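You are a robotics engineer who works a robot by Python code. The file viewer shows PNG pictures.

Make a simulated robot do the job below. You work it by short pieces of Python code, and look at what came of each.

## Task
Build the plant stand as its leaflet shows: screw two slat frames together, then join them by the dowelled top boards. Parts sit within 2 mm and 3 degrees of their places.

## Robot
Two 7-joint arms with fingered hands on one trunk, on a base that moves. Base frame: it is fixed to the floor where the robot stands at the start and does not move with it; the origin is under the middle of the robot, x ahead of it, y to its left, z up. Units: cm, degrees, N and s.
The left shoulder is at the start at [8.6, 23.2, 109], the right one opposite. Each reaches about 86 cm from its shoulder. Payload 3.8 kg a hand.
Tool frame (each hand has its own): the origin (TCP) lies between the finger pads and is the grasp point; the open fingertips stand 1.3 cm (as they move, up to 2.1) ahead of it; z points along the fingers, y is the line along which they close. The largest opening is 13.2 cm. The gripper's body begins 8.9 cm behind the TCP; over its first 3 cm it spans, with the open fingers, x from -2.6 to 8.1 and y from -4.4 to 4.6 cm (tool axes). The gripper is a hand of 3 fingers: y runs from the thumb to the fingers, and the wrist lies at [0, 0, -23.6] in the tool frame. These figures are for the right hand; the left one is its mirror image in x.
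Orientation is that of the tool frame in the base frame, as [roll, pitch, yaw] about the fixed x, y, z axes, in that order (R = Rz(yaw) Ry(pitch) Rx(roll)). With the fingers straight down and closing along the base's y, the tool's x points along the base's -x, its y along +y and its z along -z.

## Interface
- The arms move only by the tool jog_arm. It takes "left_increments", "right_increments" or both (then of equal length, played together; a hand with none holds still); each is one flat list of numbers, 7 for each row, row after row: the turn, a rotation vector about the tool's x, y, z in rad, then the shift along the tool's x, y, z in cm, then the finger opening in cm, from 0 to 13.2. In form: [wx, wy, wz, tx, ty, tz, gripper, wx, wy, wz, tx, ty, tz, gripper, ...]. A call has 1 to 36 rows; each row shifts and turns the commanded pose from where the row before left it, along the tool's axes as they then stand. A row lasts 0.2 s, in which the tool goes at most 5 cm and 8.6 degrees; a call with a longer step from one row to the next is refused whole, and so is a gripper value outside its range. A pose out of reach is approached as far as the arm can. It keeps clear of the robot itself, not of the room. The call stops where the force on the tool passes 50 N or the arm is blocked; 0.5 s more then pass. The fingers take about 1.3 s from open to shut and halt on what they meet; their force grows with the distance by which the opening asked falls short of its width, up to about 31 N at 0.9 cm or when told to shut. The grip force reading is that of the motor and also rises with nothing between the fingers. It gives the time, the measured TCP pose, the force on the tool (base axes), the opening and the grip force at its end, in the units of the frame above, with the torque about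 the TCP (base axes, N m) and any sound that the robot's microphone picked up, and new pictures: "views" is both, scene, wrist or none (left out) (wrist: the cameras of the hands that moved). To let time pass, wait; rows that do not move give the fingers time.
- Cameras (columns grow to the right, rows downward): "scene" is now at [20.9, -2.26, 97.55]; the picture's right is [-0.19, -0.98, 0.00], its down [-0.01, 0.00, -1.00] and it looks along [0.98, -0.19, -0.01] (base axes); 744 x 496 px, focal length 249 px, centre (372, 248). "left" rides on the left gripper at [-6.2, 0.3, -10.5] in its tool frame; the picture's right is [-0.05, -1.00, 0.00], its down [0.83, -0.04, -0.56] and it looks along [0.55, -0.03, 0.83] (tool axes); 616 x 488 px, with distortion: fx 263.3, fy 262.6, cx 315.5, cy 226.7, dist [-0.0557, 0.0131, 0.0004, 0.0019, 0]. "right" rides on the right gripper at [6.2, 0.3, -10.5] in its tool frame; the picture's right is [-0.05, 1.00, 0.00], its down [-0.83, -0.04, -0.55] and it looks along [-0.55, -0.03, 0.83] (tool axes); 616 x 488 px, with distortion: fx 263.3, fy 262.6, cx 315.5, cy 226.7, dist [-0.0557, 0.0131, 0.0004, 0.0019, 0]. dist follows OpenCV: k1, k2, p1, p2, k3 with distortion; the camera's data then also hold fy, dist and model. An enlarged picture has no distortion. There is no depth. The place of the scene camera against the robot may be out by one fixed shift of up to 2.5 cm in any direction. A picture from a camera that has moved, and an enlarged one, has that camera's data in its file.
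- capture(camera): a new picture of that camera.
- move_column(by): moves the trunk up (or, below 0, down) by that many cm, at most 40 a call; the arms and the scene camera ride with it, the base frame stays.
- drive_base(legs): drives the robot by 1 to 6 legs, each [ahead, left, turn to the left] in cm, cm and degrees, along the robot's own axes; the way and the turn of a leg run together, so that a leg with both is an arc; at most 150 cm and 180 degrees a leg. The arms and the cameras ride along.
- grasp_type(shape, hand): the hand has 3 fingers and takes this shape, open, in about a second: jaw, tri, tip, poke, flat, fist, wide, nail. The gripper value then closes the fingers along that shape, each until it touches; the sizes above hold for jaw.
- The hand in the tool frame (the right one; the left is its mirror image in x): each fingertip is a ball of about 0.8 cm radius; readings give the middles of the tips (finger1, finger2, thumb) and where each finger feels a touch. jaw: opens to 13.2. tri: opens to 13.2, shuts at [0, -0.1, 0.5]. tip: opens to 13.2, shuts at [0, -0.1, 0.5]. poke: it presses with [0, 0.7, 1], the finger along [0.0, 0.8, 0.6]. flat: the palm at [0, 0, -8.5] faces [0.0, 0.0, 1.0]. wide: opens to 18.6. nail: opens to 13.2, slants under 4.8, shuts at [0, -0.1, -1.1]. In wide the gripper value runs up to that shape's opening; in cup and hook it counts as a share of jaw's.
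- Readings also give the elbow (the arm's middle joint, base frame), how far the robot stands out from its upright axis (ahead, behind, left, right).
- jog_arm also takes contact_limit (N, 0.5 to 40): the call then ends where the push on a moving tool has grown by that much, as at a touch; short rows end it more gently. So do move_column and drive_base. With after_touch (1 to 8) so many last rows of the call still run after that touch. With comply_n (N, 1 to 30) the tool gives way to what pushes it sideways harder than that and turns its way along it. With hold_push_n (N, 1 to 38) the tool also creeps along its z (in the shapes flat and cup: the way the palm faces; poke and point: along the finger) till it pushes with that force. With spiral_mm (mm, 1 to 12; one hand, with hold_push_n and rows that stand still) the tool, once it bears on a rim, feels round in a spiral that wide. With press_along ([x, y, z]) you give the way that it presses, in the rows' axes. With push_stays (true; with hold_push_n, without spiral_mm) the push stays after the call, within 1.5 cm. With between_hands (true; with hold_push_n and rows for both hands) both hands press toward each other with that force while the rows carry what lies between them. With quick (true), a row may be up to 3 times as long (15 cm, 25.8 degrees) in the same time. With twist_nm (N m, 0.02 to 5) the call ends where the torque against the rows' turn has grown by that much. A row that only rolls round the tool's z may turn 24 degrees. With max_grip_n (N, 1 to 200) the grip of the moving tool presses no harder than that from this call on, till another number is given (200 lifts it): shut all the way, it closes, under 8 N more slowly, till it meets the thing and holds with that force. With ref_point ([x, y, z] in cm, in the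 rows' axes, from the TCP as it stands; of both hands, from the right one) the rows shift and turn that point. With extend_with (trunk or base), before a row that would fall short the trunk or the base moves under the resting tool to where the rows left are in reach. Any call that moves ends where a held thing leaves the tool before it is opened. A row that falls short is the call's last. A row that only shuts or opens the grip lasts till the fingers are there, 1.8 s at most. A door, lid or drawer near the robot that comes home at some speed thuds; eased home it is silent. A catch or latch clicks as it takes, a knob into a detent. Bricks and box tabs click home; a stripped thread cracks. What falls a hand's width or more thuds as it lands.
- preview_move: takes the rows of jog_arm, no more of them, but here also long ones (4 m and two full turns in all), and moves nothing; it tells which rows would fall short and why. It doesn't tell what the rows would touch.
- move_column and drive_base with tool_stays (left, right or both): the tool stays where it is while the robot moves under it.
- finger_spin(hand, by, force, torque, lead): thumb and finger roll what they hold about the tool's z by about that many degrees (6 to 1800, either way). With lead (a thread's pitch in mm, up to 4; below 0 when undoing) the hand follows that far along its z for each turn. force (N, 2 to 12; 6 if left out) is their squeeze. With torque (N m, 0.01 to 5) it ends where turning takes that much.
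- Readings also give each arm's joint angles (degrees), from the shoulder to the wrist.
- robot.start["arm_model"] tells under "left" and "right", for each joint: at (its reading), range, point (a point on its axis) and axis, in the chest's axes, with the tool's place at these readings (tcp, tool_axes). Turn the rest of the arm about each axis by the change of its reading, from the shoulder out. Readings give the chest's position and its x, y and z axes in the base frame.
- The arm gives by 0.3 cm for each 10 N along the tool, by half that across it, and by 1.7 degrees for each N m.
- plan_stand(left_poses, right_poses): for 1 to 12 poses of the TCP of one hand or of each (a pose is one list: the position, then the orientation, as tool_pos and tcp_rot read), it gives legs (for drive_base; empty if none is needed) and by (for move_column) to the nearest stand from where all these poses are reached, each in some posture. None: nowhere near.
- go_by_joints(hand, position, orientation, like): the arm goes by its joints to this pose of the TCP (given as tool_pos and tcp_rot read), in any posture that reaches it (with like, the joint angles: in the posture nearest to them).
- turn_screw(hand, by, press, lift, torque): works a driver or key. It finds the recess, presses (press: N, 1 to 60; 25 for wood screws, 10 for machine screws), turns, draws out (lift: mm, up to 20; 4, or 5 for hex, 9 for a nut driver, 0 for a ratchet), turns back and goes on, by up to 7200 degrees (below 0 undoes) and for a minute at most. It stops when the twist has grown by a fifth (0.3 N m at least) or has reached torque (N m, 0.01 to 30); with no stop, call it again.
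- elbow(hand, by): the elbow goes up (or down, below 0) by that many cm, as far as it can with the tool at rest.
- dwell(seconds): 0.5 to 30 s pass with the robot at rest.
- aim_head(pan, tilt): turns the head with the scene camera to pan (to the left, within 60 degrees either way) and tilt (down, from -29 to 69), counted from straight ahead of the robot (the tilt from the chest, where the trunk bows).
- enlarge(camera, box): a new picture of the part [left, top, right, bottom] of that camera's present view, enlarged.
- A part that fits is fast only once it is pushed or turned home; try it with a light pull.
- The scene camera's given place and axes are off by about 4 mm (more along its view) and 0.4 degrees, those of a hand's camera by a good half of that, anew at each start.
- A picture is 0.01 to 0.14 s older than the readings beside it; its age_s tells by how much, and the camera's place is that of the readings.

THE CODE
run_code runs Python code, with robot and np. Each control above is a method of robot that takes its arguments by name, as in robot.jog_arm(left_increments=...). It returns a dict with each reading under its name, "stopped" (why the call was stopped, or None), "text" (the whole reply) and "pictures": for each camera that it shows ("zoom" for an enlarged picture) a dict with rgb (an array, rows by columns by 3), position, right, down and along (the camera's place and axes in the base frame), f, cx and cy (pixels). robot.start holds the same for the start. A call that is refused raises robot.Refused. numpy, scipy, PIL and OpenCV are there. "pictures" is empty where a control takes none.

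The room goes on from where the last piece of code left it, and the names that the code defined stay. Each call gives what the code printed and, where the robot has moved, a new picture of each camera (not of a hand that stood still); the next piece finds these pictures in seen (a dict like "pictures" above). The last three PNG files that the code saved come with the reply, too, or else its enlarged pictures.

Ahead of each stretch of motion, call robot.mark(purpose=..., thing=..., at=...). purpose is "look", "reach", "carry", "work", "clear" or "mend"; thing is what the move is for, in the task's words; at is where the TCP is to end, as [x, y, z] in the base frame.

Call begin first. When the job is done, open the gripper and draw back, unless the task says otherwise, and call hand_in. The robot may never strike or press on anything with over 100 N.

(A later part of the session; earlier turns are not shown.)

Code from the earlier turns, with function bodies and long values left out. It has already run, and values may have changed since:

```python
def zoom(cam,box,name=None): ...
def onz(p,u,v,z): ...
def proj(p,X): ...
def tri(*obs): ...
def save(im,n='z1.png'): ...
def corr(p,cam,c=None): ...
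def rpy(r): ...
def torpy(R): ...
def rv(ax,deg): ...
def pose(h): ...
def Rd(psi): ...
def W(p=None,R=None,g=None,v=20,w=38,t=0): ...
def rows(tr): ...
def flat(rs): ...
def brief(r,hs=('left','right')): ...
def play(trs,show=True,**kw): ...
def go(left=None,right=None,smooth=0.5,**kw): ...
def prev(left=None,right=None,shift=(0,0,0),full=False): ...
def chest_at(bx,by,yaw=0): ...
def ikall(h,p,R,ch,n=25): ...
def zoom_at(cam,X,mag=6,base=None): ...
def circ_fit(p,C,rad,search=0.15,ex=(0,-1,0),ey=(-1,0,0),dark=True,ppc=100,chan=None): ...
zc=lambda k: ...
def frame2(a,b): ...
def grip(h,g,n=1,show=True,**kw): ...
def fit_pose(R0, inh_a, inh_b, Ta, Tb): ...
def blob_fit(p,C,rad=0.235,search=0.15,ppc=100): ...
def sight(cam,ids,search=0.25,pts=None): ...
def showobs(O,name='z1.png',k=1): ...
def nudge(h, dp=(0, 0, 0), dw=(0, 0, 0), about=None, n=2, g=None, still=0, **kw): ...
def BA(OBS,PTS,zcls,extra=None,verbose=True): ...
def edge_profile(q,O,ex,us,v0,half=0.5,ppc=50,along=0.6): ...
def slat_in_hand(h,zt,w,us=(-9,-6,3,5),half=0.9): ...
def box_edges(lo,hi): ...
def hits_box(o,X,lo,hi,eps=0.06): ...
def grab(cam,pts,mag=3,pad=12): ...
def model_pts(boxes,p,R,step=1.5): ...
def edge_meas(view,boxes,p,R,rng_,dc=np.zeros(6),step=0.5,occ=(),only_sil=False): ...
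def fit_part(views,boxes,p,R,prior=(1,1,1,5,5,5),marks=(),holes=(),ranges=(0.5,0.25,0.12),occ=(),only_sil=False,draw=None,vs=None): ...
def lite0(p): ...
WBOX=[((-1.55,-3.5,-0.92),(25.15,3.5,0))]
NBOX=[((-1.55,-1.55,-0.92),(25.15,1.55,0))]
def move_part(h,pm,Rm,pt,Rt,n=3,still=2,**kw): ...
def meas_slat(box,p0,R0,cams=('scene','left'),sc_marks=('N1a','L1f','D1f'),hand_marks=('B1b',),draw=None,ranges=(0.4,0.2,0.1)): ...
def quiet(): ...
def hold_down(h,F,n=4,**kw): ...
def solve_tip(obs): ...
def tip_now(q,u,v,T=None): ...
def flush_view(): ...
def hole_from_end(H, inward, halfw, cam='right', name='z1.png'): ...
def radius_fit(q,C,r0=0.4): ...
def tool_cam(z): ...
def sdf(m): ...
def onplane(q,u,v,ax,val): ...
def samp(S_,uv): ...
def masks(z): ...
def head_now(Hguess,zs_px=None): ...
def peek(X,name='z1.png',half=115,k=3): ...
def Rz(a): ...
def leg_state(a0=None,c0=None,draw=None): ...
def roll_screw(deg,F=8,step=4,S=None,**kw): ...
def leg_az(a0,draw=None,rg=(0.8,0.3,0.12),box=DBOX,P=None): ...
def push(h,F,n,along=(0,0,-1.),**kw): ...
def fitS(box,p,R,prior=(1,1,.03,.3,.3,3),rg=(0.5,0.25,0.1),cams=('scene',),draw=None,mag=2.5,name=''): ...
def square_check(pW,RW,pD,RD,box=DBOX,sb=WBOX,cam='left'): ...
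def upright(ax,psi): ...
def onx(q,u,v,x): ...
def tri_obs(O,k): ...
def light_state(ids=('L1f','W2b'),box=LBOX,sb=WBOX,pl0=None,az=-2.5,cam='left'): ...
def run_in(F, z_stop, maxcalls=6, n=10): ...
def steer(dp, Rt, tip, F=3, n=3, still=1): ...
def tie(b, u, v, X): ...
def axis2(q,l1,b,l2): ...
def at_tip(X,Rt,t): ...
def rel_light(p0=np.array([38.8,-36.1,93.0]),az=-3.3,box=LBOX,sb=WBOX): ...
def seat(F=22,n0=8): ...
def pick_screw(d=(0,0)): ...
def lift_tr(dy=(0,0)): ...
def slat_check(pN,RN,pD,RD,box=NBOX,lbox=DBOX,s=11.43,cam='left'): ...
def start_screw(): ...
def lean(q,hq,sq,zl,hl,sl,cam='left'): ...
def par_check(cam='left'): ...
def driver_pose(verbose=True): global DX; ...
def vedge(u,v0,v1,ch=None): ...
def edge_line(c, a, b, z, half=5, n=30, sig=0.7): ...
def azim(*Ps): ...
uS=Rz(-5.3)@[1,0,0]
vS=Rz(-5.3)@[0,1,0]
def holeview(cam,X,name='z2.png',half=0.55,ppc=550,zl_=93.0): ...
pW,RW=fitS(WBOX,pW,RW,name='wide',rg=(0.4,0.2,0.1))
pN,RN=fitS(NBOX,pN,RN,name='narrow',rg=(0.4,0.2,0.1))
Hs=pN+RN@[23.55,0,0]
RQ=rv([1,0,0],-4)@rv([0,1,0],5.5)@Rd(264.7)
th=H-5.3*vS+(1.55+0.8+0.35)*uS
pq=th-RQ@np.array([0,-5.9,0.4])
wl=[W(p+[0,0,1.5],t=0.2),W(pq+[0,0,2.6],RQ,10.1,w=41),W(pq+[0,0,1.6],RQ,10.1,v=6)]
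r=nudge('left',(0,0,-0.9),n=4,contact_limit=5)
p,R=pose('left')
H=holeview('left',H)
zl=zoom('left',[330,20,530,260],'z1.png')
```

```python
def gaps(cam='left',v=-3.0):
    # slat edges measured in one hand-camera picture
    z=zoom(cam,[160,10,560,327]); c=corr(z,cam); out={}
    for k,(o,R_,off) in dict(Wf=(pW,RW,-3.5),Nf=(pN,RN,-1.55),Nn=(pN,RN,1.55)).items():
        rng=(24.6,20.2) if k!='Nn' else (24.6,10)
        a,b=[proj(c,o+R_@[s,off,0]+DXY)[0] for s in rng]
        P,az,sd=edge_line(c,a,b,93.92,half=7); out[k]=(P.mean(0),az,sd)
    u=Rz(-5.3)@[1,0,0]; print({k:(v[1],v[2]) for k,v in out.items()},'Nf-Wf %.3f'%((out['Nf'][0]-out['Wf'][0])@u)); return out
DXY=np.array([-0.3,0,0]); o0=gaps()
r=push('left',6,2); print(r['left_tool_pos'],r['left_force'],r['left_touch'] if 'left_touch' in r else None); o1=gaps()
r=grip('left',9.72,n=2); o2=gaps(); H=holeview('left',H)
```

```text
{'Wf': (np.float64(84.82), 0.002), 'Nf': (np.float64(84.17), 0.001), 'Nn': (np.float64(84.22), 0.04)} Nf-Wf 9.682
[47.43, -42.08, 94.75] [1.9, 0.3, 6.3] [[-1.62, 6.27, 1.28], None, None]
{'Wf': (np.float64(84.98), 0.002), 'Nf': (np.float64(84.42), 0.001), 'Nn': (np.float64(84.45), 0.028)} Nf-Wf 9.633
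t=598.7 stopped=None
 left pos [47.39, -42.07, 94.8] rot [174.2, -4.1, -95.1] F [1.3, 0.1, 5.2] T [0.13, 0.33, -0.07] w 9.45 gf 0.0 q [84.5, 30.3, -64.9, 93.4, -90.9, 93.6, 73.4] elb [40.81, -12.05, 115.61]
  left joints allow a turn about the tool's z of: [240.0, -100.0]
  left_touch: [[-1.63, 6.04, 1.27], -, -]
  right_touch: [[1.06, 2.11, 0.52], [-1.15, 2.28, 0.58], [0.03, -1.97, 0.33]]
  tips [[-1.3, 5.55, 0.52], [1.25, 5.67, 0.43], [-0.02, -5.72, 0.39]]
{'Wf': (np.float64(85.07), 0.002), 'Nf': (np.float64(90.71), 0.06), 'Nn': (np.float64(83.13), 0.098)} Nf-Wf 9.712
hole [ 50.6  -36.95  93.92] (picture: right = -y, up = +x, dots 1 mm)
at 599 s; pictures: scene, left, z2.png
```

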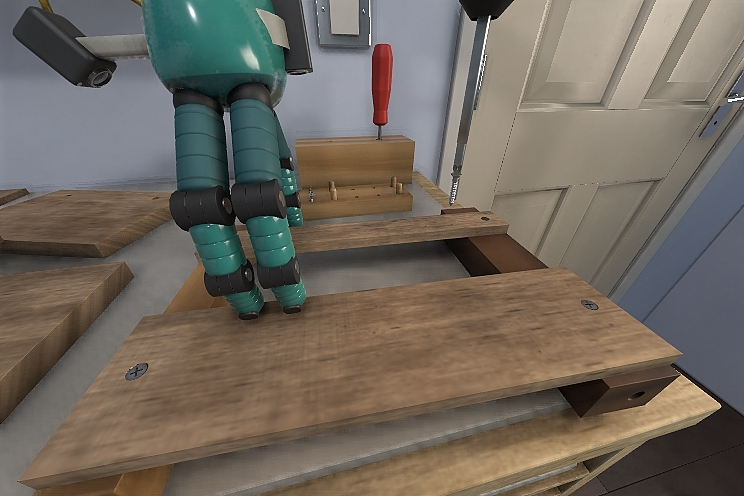

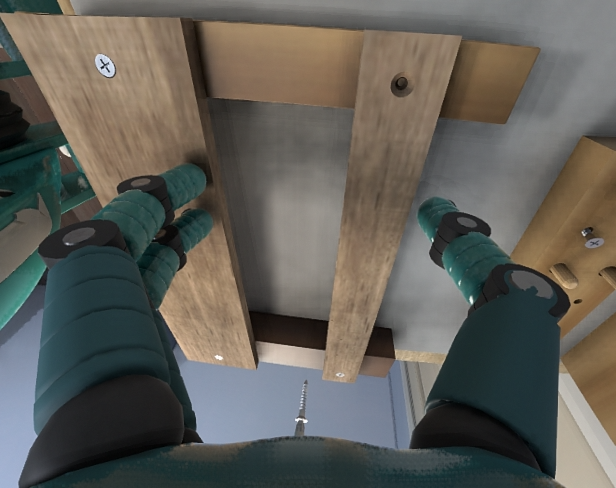

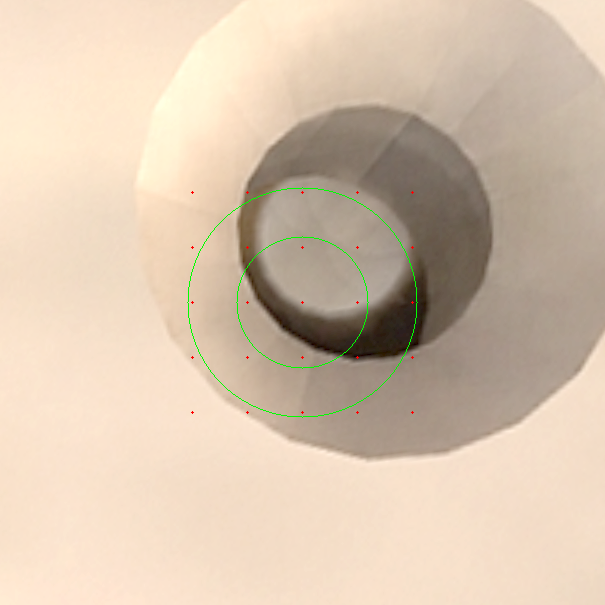

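```python
p,R=pose('left'); RPRESS=rpy([-177.8,-30,-94.2]); pp=np.array([39.6,-37.4,95.75])
tip,ax=driver_pose(); Rt=upright(ax,270); print(torpy(Rt))
H=np.array([50.85,-36.95,93.92]); pt=at_tip(H+[0.05,-0.02,2.2+0.8],Rt,tip); print(pt)
robot.mark(purpose='carry',thing='screw',at=pt.round(1).tolist())
wl=[W(p+[0.15,0,1.8],g=10.4,t=0.4),W(pp+[1.5,0,3.5],RPRESS,0),W(pp+[0,0,0.8],RPRESS,0,v=8)]
pr,Rr=pose('right')
wr=[W(pr,t=0.7),W(pt+[0,-1.5,1.5],Rt),W(pt,Rt,v=6)]
r=go(left=wl,right=wr)
r=hold_down('left',8,n=5)
q=peek(H+[0,0,0.9],'z1.png',half=115)
zl=zoom_at('left',H+[0,0,0.9],mag=5); save(zl['rgb'],'z2.png')
```

```text
driver shift [ 0.24  0.17 -1.59 -0.25 -0.02 -4.23] tip [ 0.02 -0.08 14.06] axis deg [ 0.17 -0.59] rms 0.94 cross True
[179.41   0.17 -90.  ]
[ 50.96 -36.99 110.98]
t=601.8 stopped=None
 left pos [39.61, -37.23, 96.13] rot [-176.9, -30.1, -94.4] F [-0.2, -0.6, 0.7] T [-0.01, -0.03, -0.02] w 5.26 gf 0.1 q [62.2, 54.8, -51.1, 130.3, -96.6, 71.6, 79.2] elb [32.41, 3.3, 110.95]
 right pos [51.09, -37.1, 111.41] rot [179.8, 0.1, -90.1] F [0.6, -1.0, -3.4] T [0.01, 0.02, -0.01] w 3.72 gf 31.0 q [110.1, 28.7, -69.0, 77.5, -75.5, 99.2, 74.4] elb [40.31, -64.43, 129.63]
  left joints allow a turn about the tool's z of: [250.0, -90.0]
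  right joints allow a turn about the tool's z of: [100.0, -240.0]
  right_touch: [[1.16, 2.06, 0.54], [-1.17, 2.27, 0.62], [-0.06, -1.96, 0.29]]
  left err [ 0.01  0.17 -0.42] 0.82 deg
  right err [ 0.13 -0.11  0.43] 0.41 deg
t=603.4 stopped=None
 left pos [39.45, -37.47, 95.92] rot [-177.3, -30.3, -94.3] F [-0.7, -1.7, 7.3] T [0.04, 0.17, 0.06] w 1.93 gf 0.2 q [61.9, 54.7, -51.2, 130.1, -96.6, 71.4, 79.0] elb [32.79, 3.26, 110.83]
  left joints allow a turn about the tool's z of: [250.0, -90.0]
  left_still pressing with: 8
  left_touch: [[-1.67, 2.17, 1.29], -, -]
  right_touch: [[1.19, 2.11, 0.58], [-1.16, 2.28, 0.63], [-0.03, -1.97, 0.31]]
at 604 s; pictures: scene, right, left, z1.png, z2.png
```

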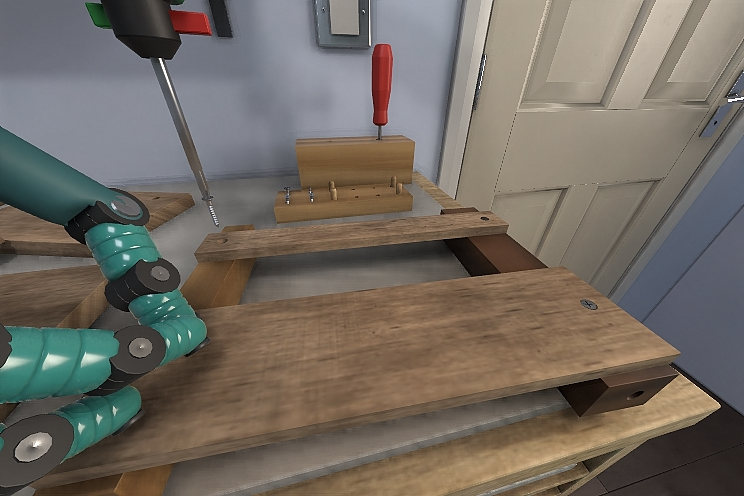

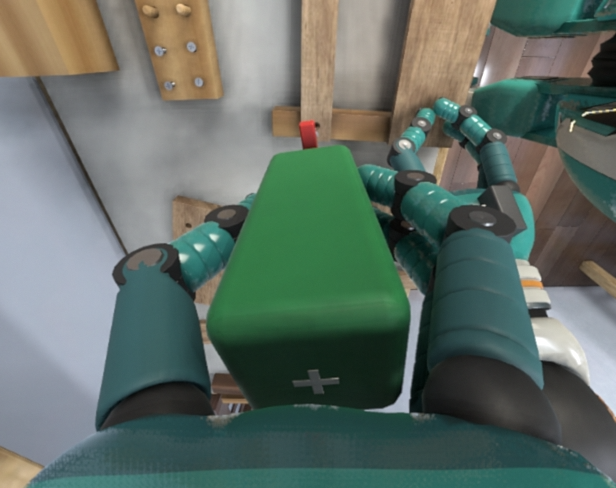

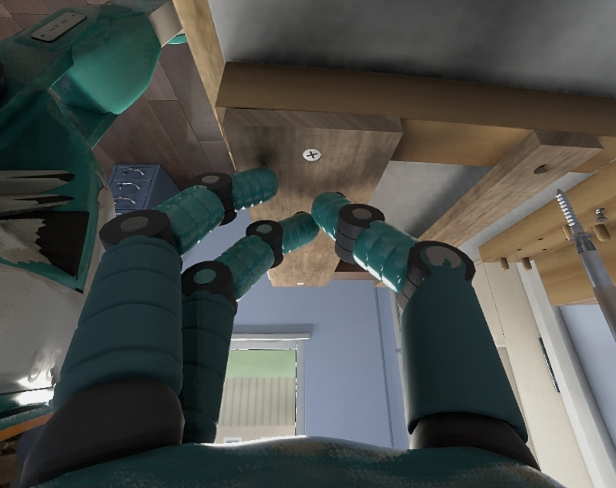

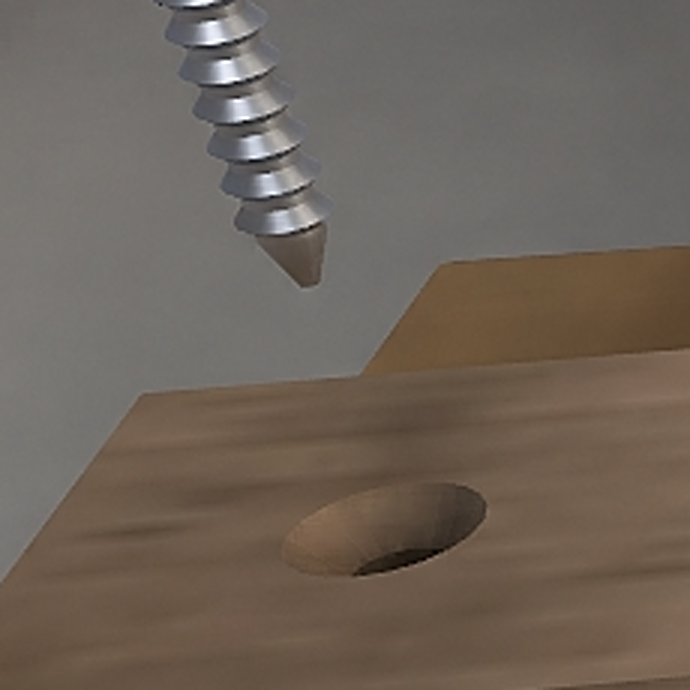

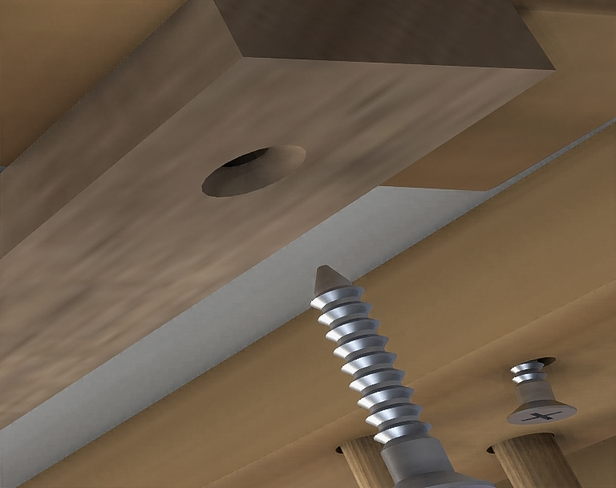

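```python
H=onz(q,384.5,529,93.92); b=tie(corr(zl,'left'),254,171,H)
P,e=tri((q,311,285),(b,323,266)); print('H',H,'P',P,e,'P-H',(P-H).round(3))
a=lean(q,(215,27),(284,216),zl,(402,431),(337,297))
```

```text
H [ 50.77 -36.84  93.92] P [ 50.98 -36.85  95.09] [0.008, 0.008] P-H [ 0.2  -0.01  1.17]
axis [-0.01 -0.02  1.  ]
at 604 s; pictures: none, as the robot has not moved
```

```python
p,R=pose('right')
r=play({'right':[(p+np.array(d),R,0) for d in((0,0,0),(-0.13,-0.02,-0.6),(-0.13,-0.02,-1.2),(-0.13,-0.02,-1.6),(-0.13,-0.02,-1.9),(-0.13,-0.02,-1.9))]})
q=peek(H+[0,0,0.7],'z1.png',half=115)
zl=zoom_at('left',H+[0,0,0.7],mag=6); save(zl['rgb'],'z2.png')
```

```text
t=605.5 stopped=None
 right pos [50.66, -37.17, 109.4] rot [179.7, 0.2, -90.1] F [0.0, -0.3, -2.9] T [-0.03, 0.05, 0.0] w 3.72 gf 30.8 q [108.3, 28.9, -69.9, 79.9, -76.6, 97.4, 75.5] elb [40.52, -65.17, 128.64]
  right joints allow a turn about the tool's z of: [100.0, -240.0]
  left_still pressing with: 8
  left_touch: [[-1.3, 0.48, 0.49], -, -]
  right_touch: [[1.04, 2.11, 0.45], [-1.14, 2.33, 0.58], [-0.08, -1.94, 0.38]]
  right err [-0.26 -0.02 -0.1 ] 0.17 deg
at 605 s; pictures: scene, right, left, z1.png, z2.png
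```

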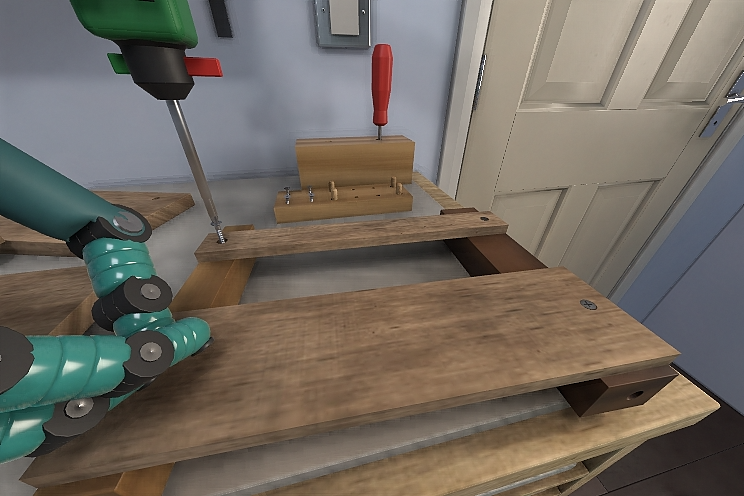

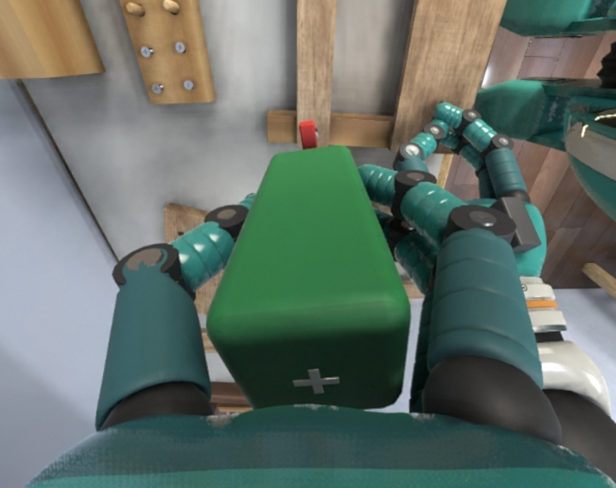

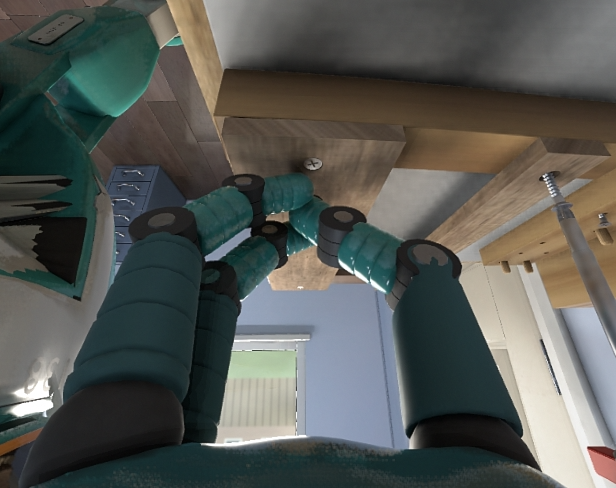

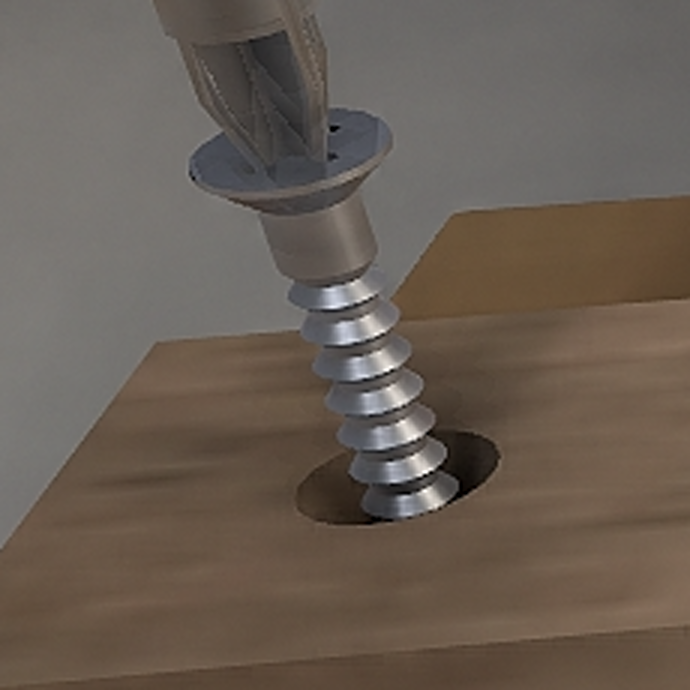

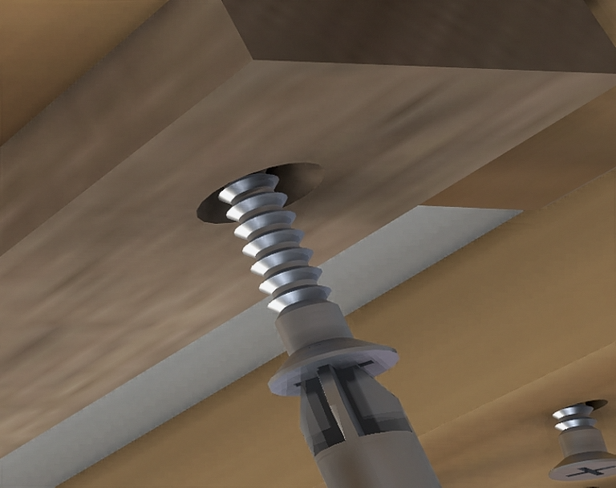

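```python
def scr(hq,hl,headq,headl,sq,sl,cam='left'):
    global H
    H=onz(q,*hq,93.92); b=tie(corr(zl,cam),*hl,H); Hd,e=tri((q,*headq),(b,*headl)); a=axis2(q,(headq,sq),b,(headl,sl))
    print('H',H,'head',(Hd-H).round(3),e,'axis',a.round(3),'point',(Hd-2.5*a-H).round(3)); return Hd-H,a
np.set_printoptions(precision=3,suppress=True)
scr((397.5,477),(260,193),(291,155),(334,370),(410,490),(250,188))
```

```text
H [ 50.821 -36.827  93.92 ] head [-0.045 -0.082  1.673] [0.006, 0.006] axis [-0.013 -0.025  1.   ] point [-0.012 -0.02  -0.826]
at 605 s; pictures: none, as the robot has not moved
```

```python
r=nudge('right',(0.1,0.0,0.0),n=1,still=2)
q=peek(H+[0,0,0.7],'z1.png',half=115)
zl=zoom_at('left',H+[0,0,0.7],mag=6); save(zl['rgb'],'z2.png')
```

```text
t=606.1 stopped=None
 right pos [50.89, -37.1, 109.44] rot [179.6, 0.0, -90.2] F [0.3, -0.9, -3.2] T [-0.01, -0.02, -0.03] w 3.72 gf 31.0 q [108.3, 28.8, -69.9, 79.5, -76.7, 97.4, 75.3] elb [40.73, -64.64, 128.55]
  right joints allow a turn about the tool's z of: [100.0, -240.0]
  left_still pressing with: 8
  left_touch: [[-1.3, 0.51, 0.43], -, -]
  right_touch: [[1.04, 2.07, 0.52], [-1.27, 2.27, 0.61], [-0.05, -2.0, 0.29]]
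  right err [0.13 0.07 0.04] 0.24 deg
at 606 s; pictures: scene, z1.png, z2.png
```

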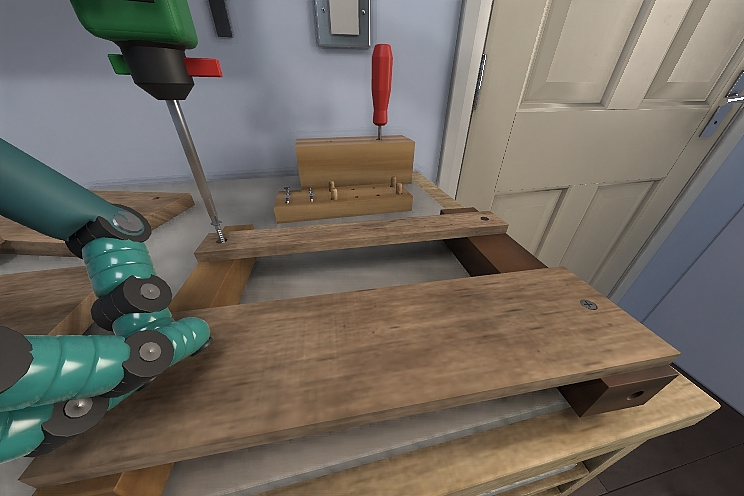

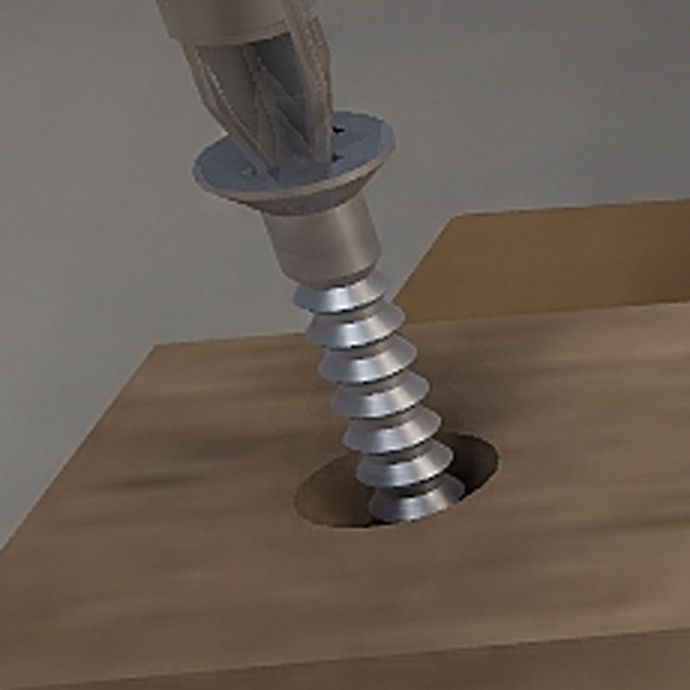

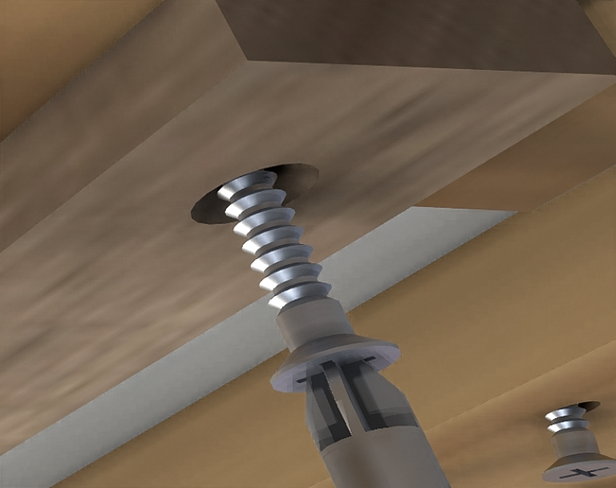

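```python
scr((396,480),(255,193.5),(295,158),(336.5,367),(416.5,493),(247.5,185))
```

```text
H [ 50.822 -36.814  93.92 ] head [ 0.024 -0.08   1.641] [0.01, 0.01] axis [-0.003 -0.015  1.   ] point [ 0.031 -0.042 -0.859]
at 606 s; pictures: none, as the robot has not moved
```

```python
robot.mark(purpose='work',thing='screw',at=[50.95,-37.1,107.8])
p,R=pose('right')
r=play({'right':[(p+np.array(d),R,0) for d in((0,0,0),(0.06,0,-0.03),(0.07,0,-0.12),(0.08,0,-0.22),(0.08,0,-0.22))]})
q=peek(H+[0,0,0.7],'z1.png',half=115)
zl=zoom_at('left',H+[0,0,0.7],mag=6); save(zl['rgb'],'z2.png')
```

```text
t=607.3 stopped=None
 right pos [50.93, -37.05, 109.24] rot [179.7, 0.0, -90.1] F [0.2, 0.5, -0.9] T [-0.03, -0.04, -0.02] w 3.71 gf 31.4 q [108.2, 28.7, -70.0, 79.4, -76.8, 97.3, 75.2] elb [40.86, -64.32, 128.58]
  right joints allow a turn about the tool's z of: [100.0, -240.0]
  left_still pressing with: 8
  left_touch: [[-1.21, 0.46, 0.46], -, -]
  right_touch: [[1.06, 2.16, 0.52], [-1.17, 2.38, 0.55], [0.0, -2.05, 0.32]]
  right err [-0.04  0.05  0.02] 0.14 deg
at 607 s; pictures: scene, z1.png, z2.png
```

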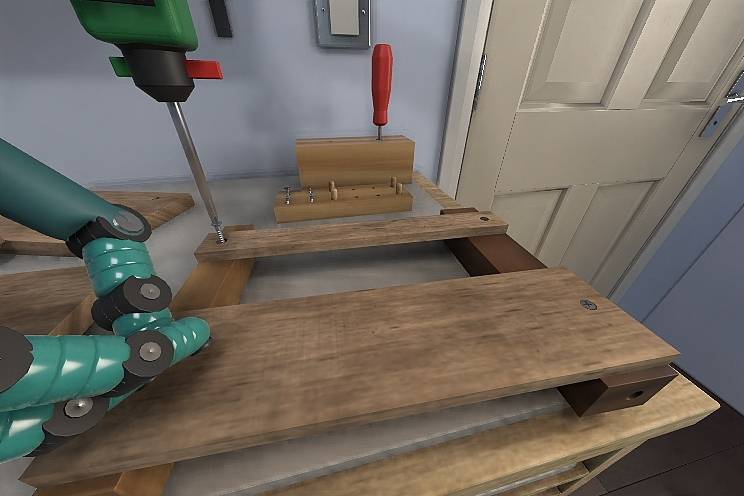

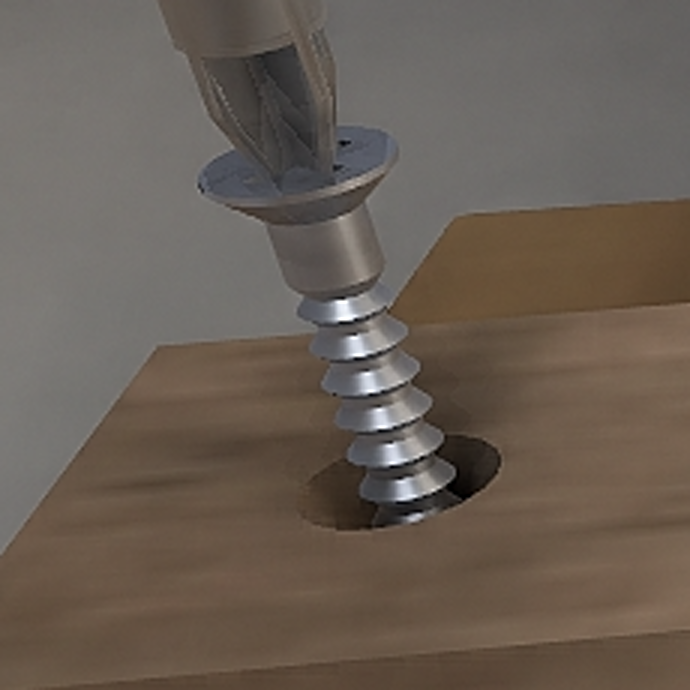

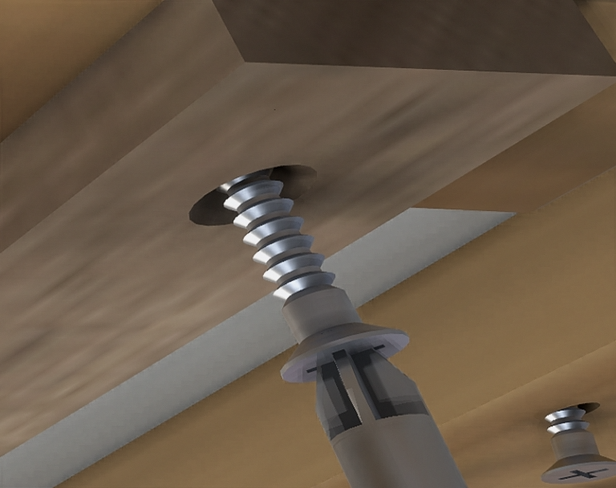

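```python
scr((399,482),(253,195),(298.5,166),(345.5,356),(408,480),(253.5,195))
holeview('right',H,'z1.png')
```

```text
H [ 50.795 -36.82   93.92 ] head [ 0.117 -0.037  1.562] [0.002, 0.002] axis [ 0.053 -0.007  0.999] point [-0.015 -0.021 -0.935]
hole [ 50.601 -36.812  93.92 ] (picture: right = -y, up = +x, dots 1 mm)
at 607 s; pictures: z1.png
```

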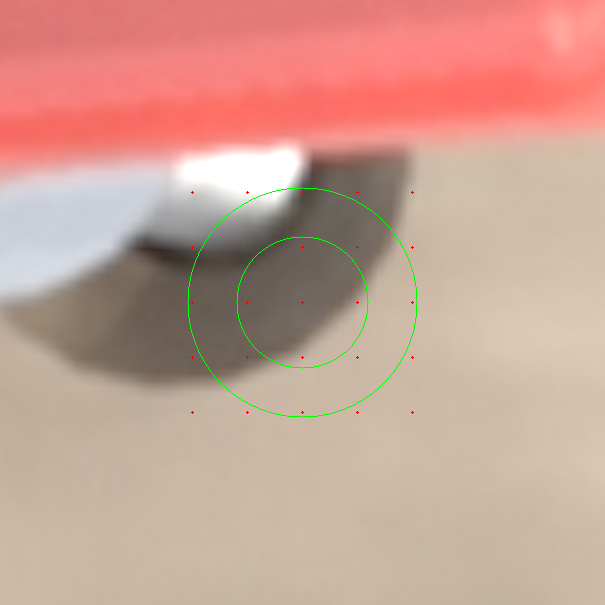

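```python
robot.mark(purpose='mend',thing='screw',at=[50.65,-36.95,109.2])
p,R=pose('right')
r=play({'right':[(p+np.array(d),R,0) for d in((0,0,0),(-0.06,0,0.17),(-0.18,0.06,0.2),(-0.28,0.11,0.2),(-0.28,0.11,0.2))]})
q=peek(H+[0,0,0.7],'z1.png',half=115)
zl=zoom_at('left',H+[0,0,0.7],mag=6); save(zl['rgb'],'z2.png')
```

```text
t=608.2 stopped=None
 right pos [50.54, -36.9, 109.47] rot [179.7, 0.0, -90.1] F [-0.1, 0.8, -3.3] T [-0.04, 0.01, -0.03] w 3.72 gf 30.9 q [108.4, 28.8, -69.9, 80.1, -76.6, 97.4, 75.8] elb [40.83, -65.16, 128.51]
  right joints allow a turn about the tool's z of: [100.0, -240.0]
  left_still pressing with: 8
  left_touch: [[-1.19, 0.52, 0.42], -, -]
  right_touch: [[1.03, 2.05, 0.58], [-1.28, 2.32, 0.62], [-0.04, -2.0, 0.36]]
  right err [-0.11  0.04  0.03] 0.00 deg
at 608 s; pictures: scene, z1.png, z2.png
```

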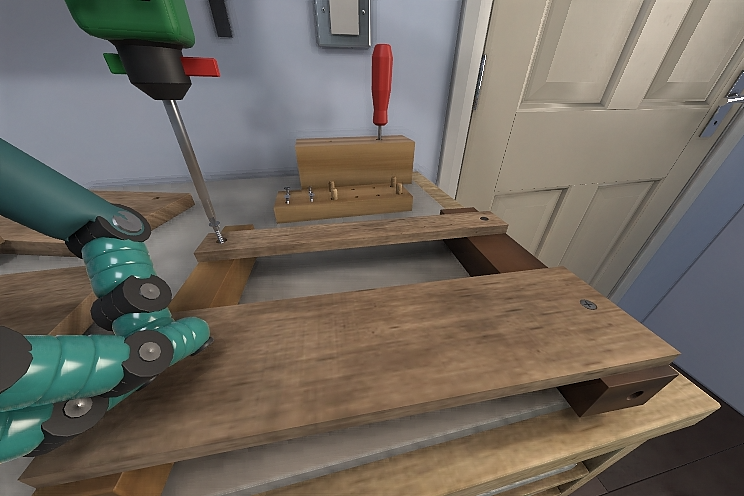

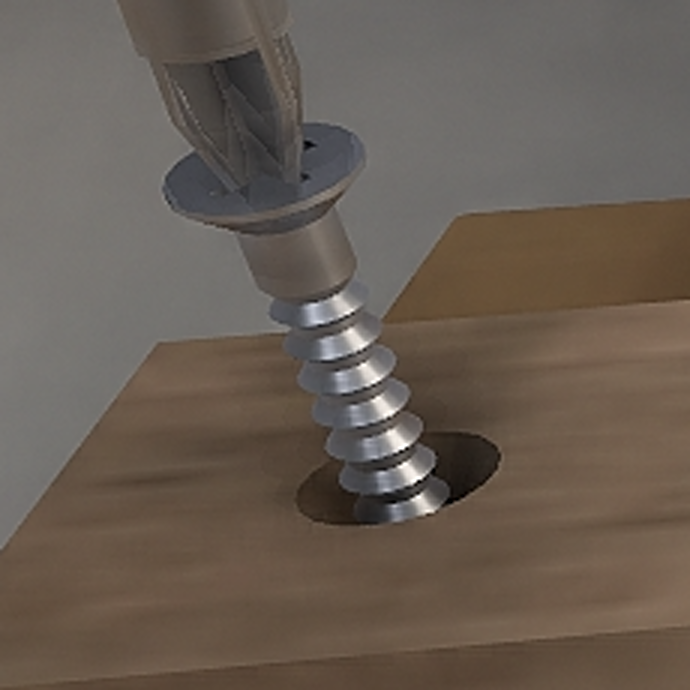

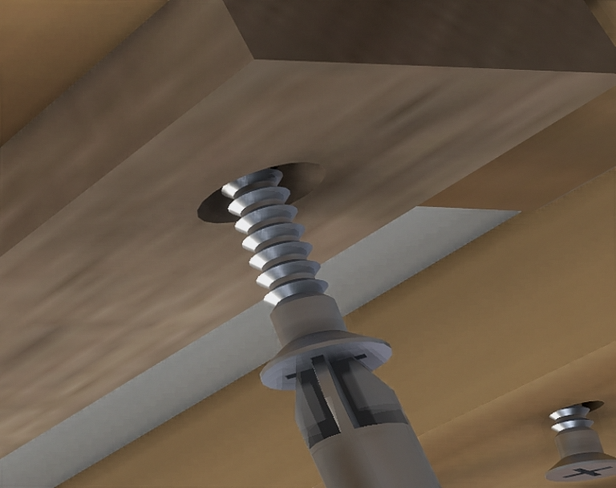

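```python
scr((398.5,478),(261,192.5),(264.5,172),(326,364),(402,496),(252.5,183))
```

```text
H [ 50.837 -36.806  93.92 ] head [-0.181 -0.005  1.669] [0.004, 0.004] axis [-0.084 -0.003  0.996] point [ 0.029  0.002 -0.822]
at 608 s; pictures: none, as the robot has not moved
```

```python
p,R=pose('right')
r=play({'right':[(p+np.array(d),R,0) for d in((0,0,0),(-0.04,0.12,0),(-0.04,0.13,-0.02),(-0.04,0.13,-0.12),(-0.04,0.13,-0.22),(-0.04,0.13,-0.22))]})
q=peek(H+[0,0,0.7],'z1.png',half=115)
zl=zoom_at('left',H+[0,0,0.7],mag=6); save(zl['rgb'],'z2.png')
```

```text
t=609.5 stopped=None
 right pos [50.64, -36.71, 109.16] rot [179.7, 0.0, -90.1] F [0.0, 0.2, -3.1] T [-0.01, -0.01, 0.01] w 3.72 gf 31.0 q [108.3, 28.6, -70.0, 80.0, -76.8, 97.2, 75.9] elb [40.71, -64.34, 128.39]
  right joints allow a turn about the tool's z of: [100.0, -250.0]
  left_still pressing with: 8
  left_touch: [[-1.12, 0.51, 0.52], -, -]
  right_touch: [[1.09, 2.03, 0.47], [-1.24, 2.3, 0.66], [-0.06, -2.07, 0.31]]
  right err [ 0.14  0.06 -0.09] 0.00 deg
at 609 s; pictures: scene, z1.png, z2.png
```

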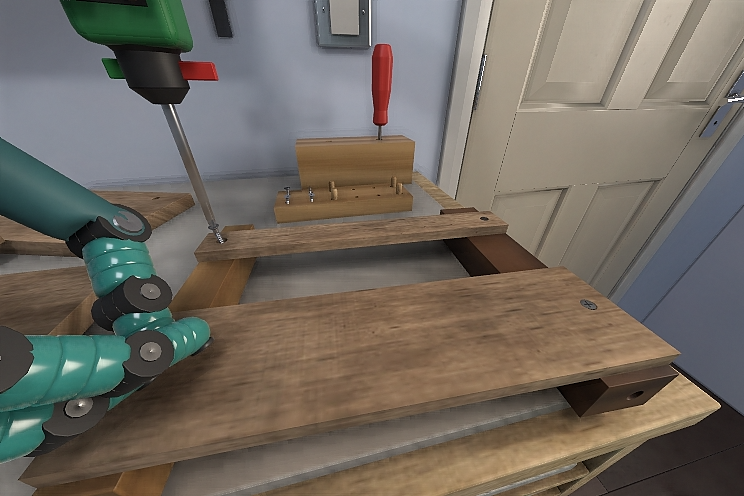

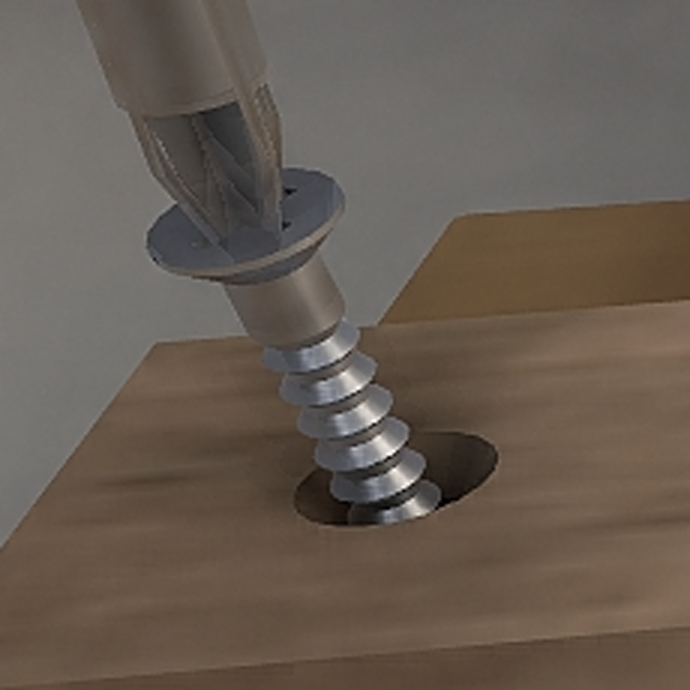

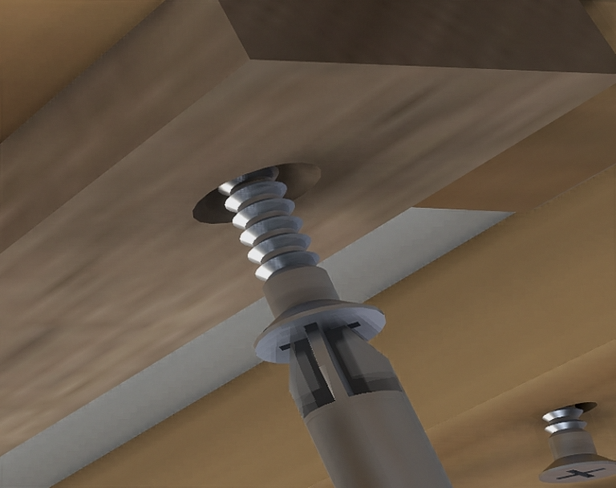

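```python
scr((396,479),(257,193),(246,222),(319.5,335),(394,502),(256,196))
```

```text
H [ 50.844 -36.798  93.92 ] head [-0.218  0.114  1.464] [0.006, 0.006] axis [-0.11   0.057  0.992] point [ 0.058 -0.028 -1.016]
at 609 s; pictures: none, as the robot has not moved
```

```python
robot.mark(purpose='work',thing='screw',at=[50.95,-36.9,107.8])
p,R=pose('right')
r=play({'right':[(p+np.array(d),R,0) for d in((0,0,0),(0.06,-0.04,-0.07),(0.15,-0.09,-0.12),(0.24,-0.14,-0.16),(0.24,-0.14,-0.16))]})
q=peek(H+[0,0,0.7],'z1.png',half=115)
zl=zoom_at('left',H+[0,0,0.7],mag=6); save(zl['rgb'],'z2.png')
```

```text
t=610.3 stopped=None
 right pos [50.89, -36.85, 109.07] rot [179.6, 0.0, -90.0] F [-0.5, 1.1, -2.9] T [-0.01, -0.02, 0.03] w 3.72 gf 31.1 q [108.1, 28.5, -70.1, 79.4, -76.9, 97.1, 75.3] elb [40.84, -64.71, 128.39]
  right joints allow a turn about the tool's z of: [100.0, -240.0]
  left_still pressing with: 8
  left_touch: [[-1.13, 0.52, 0.51], -, -]
  right_touch: [[1.13, 2.12, 0.53], [-1.16, 2.29, 0.62], [0.05, -2.05, 0.34]]
  right err [0.01 0.   0.07] 0.14 deg
at 610 s; pictures: scene, right, z1.png, z2.png
```

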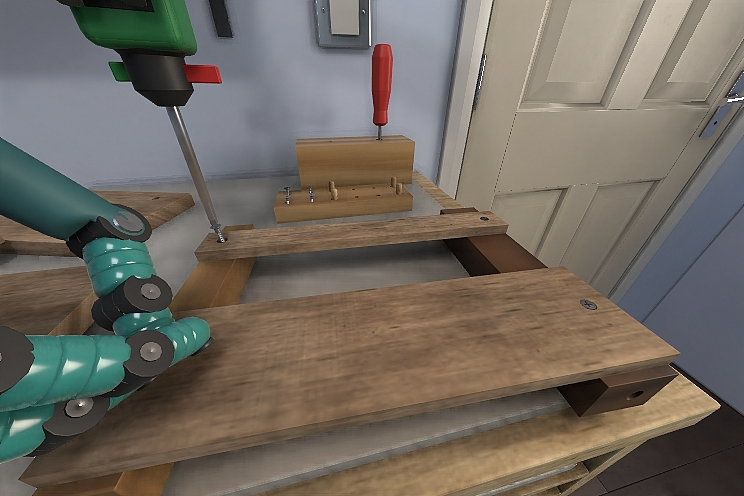

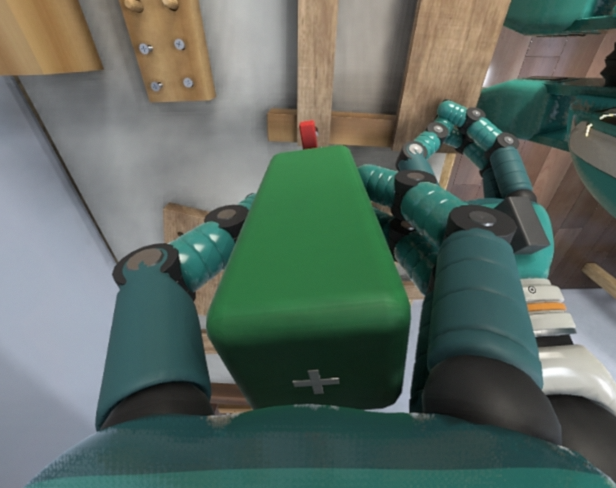

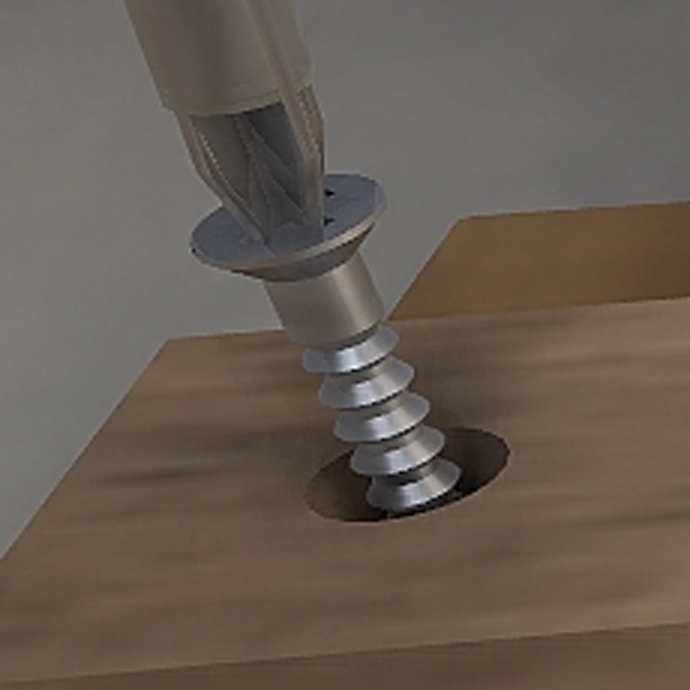

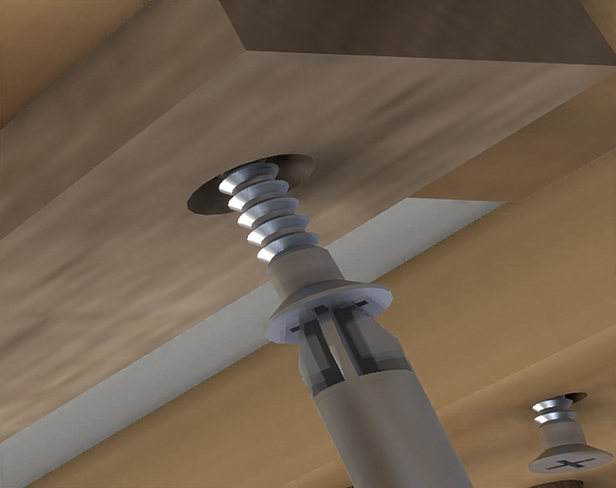

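```python
scr((408,474.5),(251.5,184.5),(288.5,219),(329,313.5),(414,484),(249,179))
```

```text
H [ 50.902 -36.821  93.92 ] head [-0.011  0.08   1.343] [0.0, 0.0] axis [-0.015  0.061  0.998] point [ 0.027 -0.073 -1.152]
at 610 s; pictures: none, as the robot has not moved
```

```python
r=nudge('right',(0.02,-0.14,0.0),n=1,still=2)
q=peek(H+[0,0,0.7],'z1.png',half=115)
zl=zoom_at('left',H+[0,0,0.7],mag=6); save(zl['rgb'],'z2.png')
```

```text
t=611.3 stopped=None
 right pos [51.0, -37.03, 108.97] rot [179.6, 0.1, -90.1] F [0.6, -0.4, 1.1] T [0.07, -0.01, 0.03] w 3.74 gf 31.1 q [107.9, 28.7, -70.1, 79.6, -77.0, 97.1, 75.2] elb [40.7, -64.91, 128.11]
  right joints allow a turn about the tool's z of: [100.0, -240.0]
  left_still pressing with: 8
  left_touch: [[-1.19, 0.43, 0.4], -, -]
  right_touch: [[1.11, 2.15, 0.47], [-1.24, 2.26, 0.68], [0.01, -1.99, 0.32]]
  right err [ 0.09 -0.04 -0.1 ] 0.14 deg
at 611 s; pictures: scene, z1.png, z2.png
```

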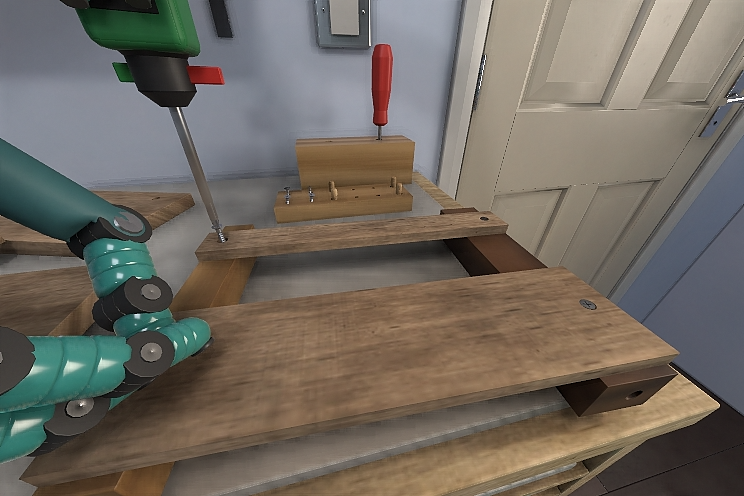

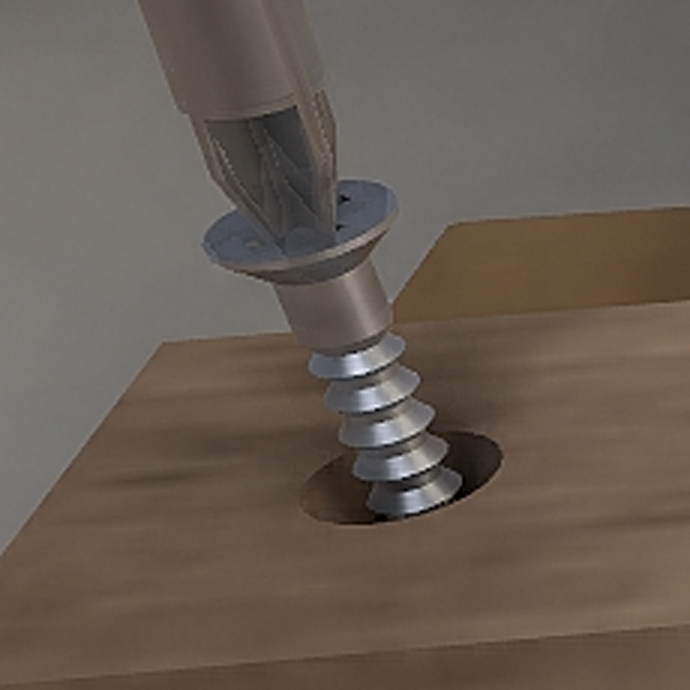

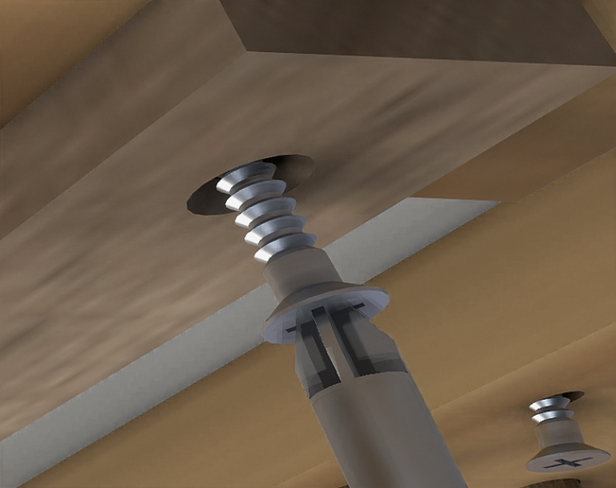

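```python
scr((401.5,478),(251,185),(300,224),(325.5,314.5),(414.5,490),(246,179))
```

```text
H [ 50.9  -36.84  93.92] head [0.023 0.026 1.312] [0.0, 0.0] axis [0.005 0.039 0.999] point [ 0.011 -0.071 -1.186]
at 611 s; pictures: none, as the robot has not moved
```

```python
r=nudge('right',(0.0,-0.06,0.1),n=1,still=2)
q=peek(H+[0,0,0.7],'z1.png',half=115)
zl=zoom_at('left',H+[0,0,0.7],mag=6); save(zl['rgb'],'z2.png')
```

```text
t=612.0 stopped=None
 right pos [50.88, -37.19, 109.15] rot [179.6, 0.0, -90.1] F [0.3, -0.5, -4.8] T [0.02, 0.02, 0.01] w 3.74 gf 31.4 q [108.0, 29.0, -70.0, 79.9, -76.9, 97.2, 75.3] elb [40.67, -64.7, 128.38]
  right joints allow a turn about the tool's z of: [100.0, -240.0]
  left_still pressing with: 8
  right_touch: [[1.11, 2.18, 0.46], [-1.2, 2.26, 0.59], [0.02, -1.99, 0.28]]
  right err [-0.12 -0.1   0.08] 0.10 deg
at 612 s; pictures: scene, z1.png, z2.png
```

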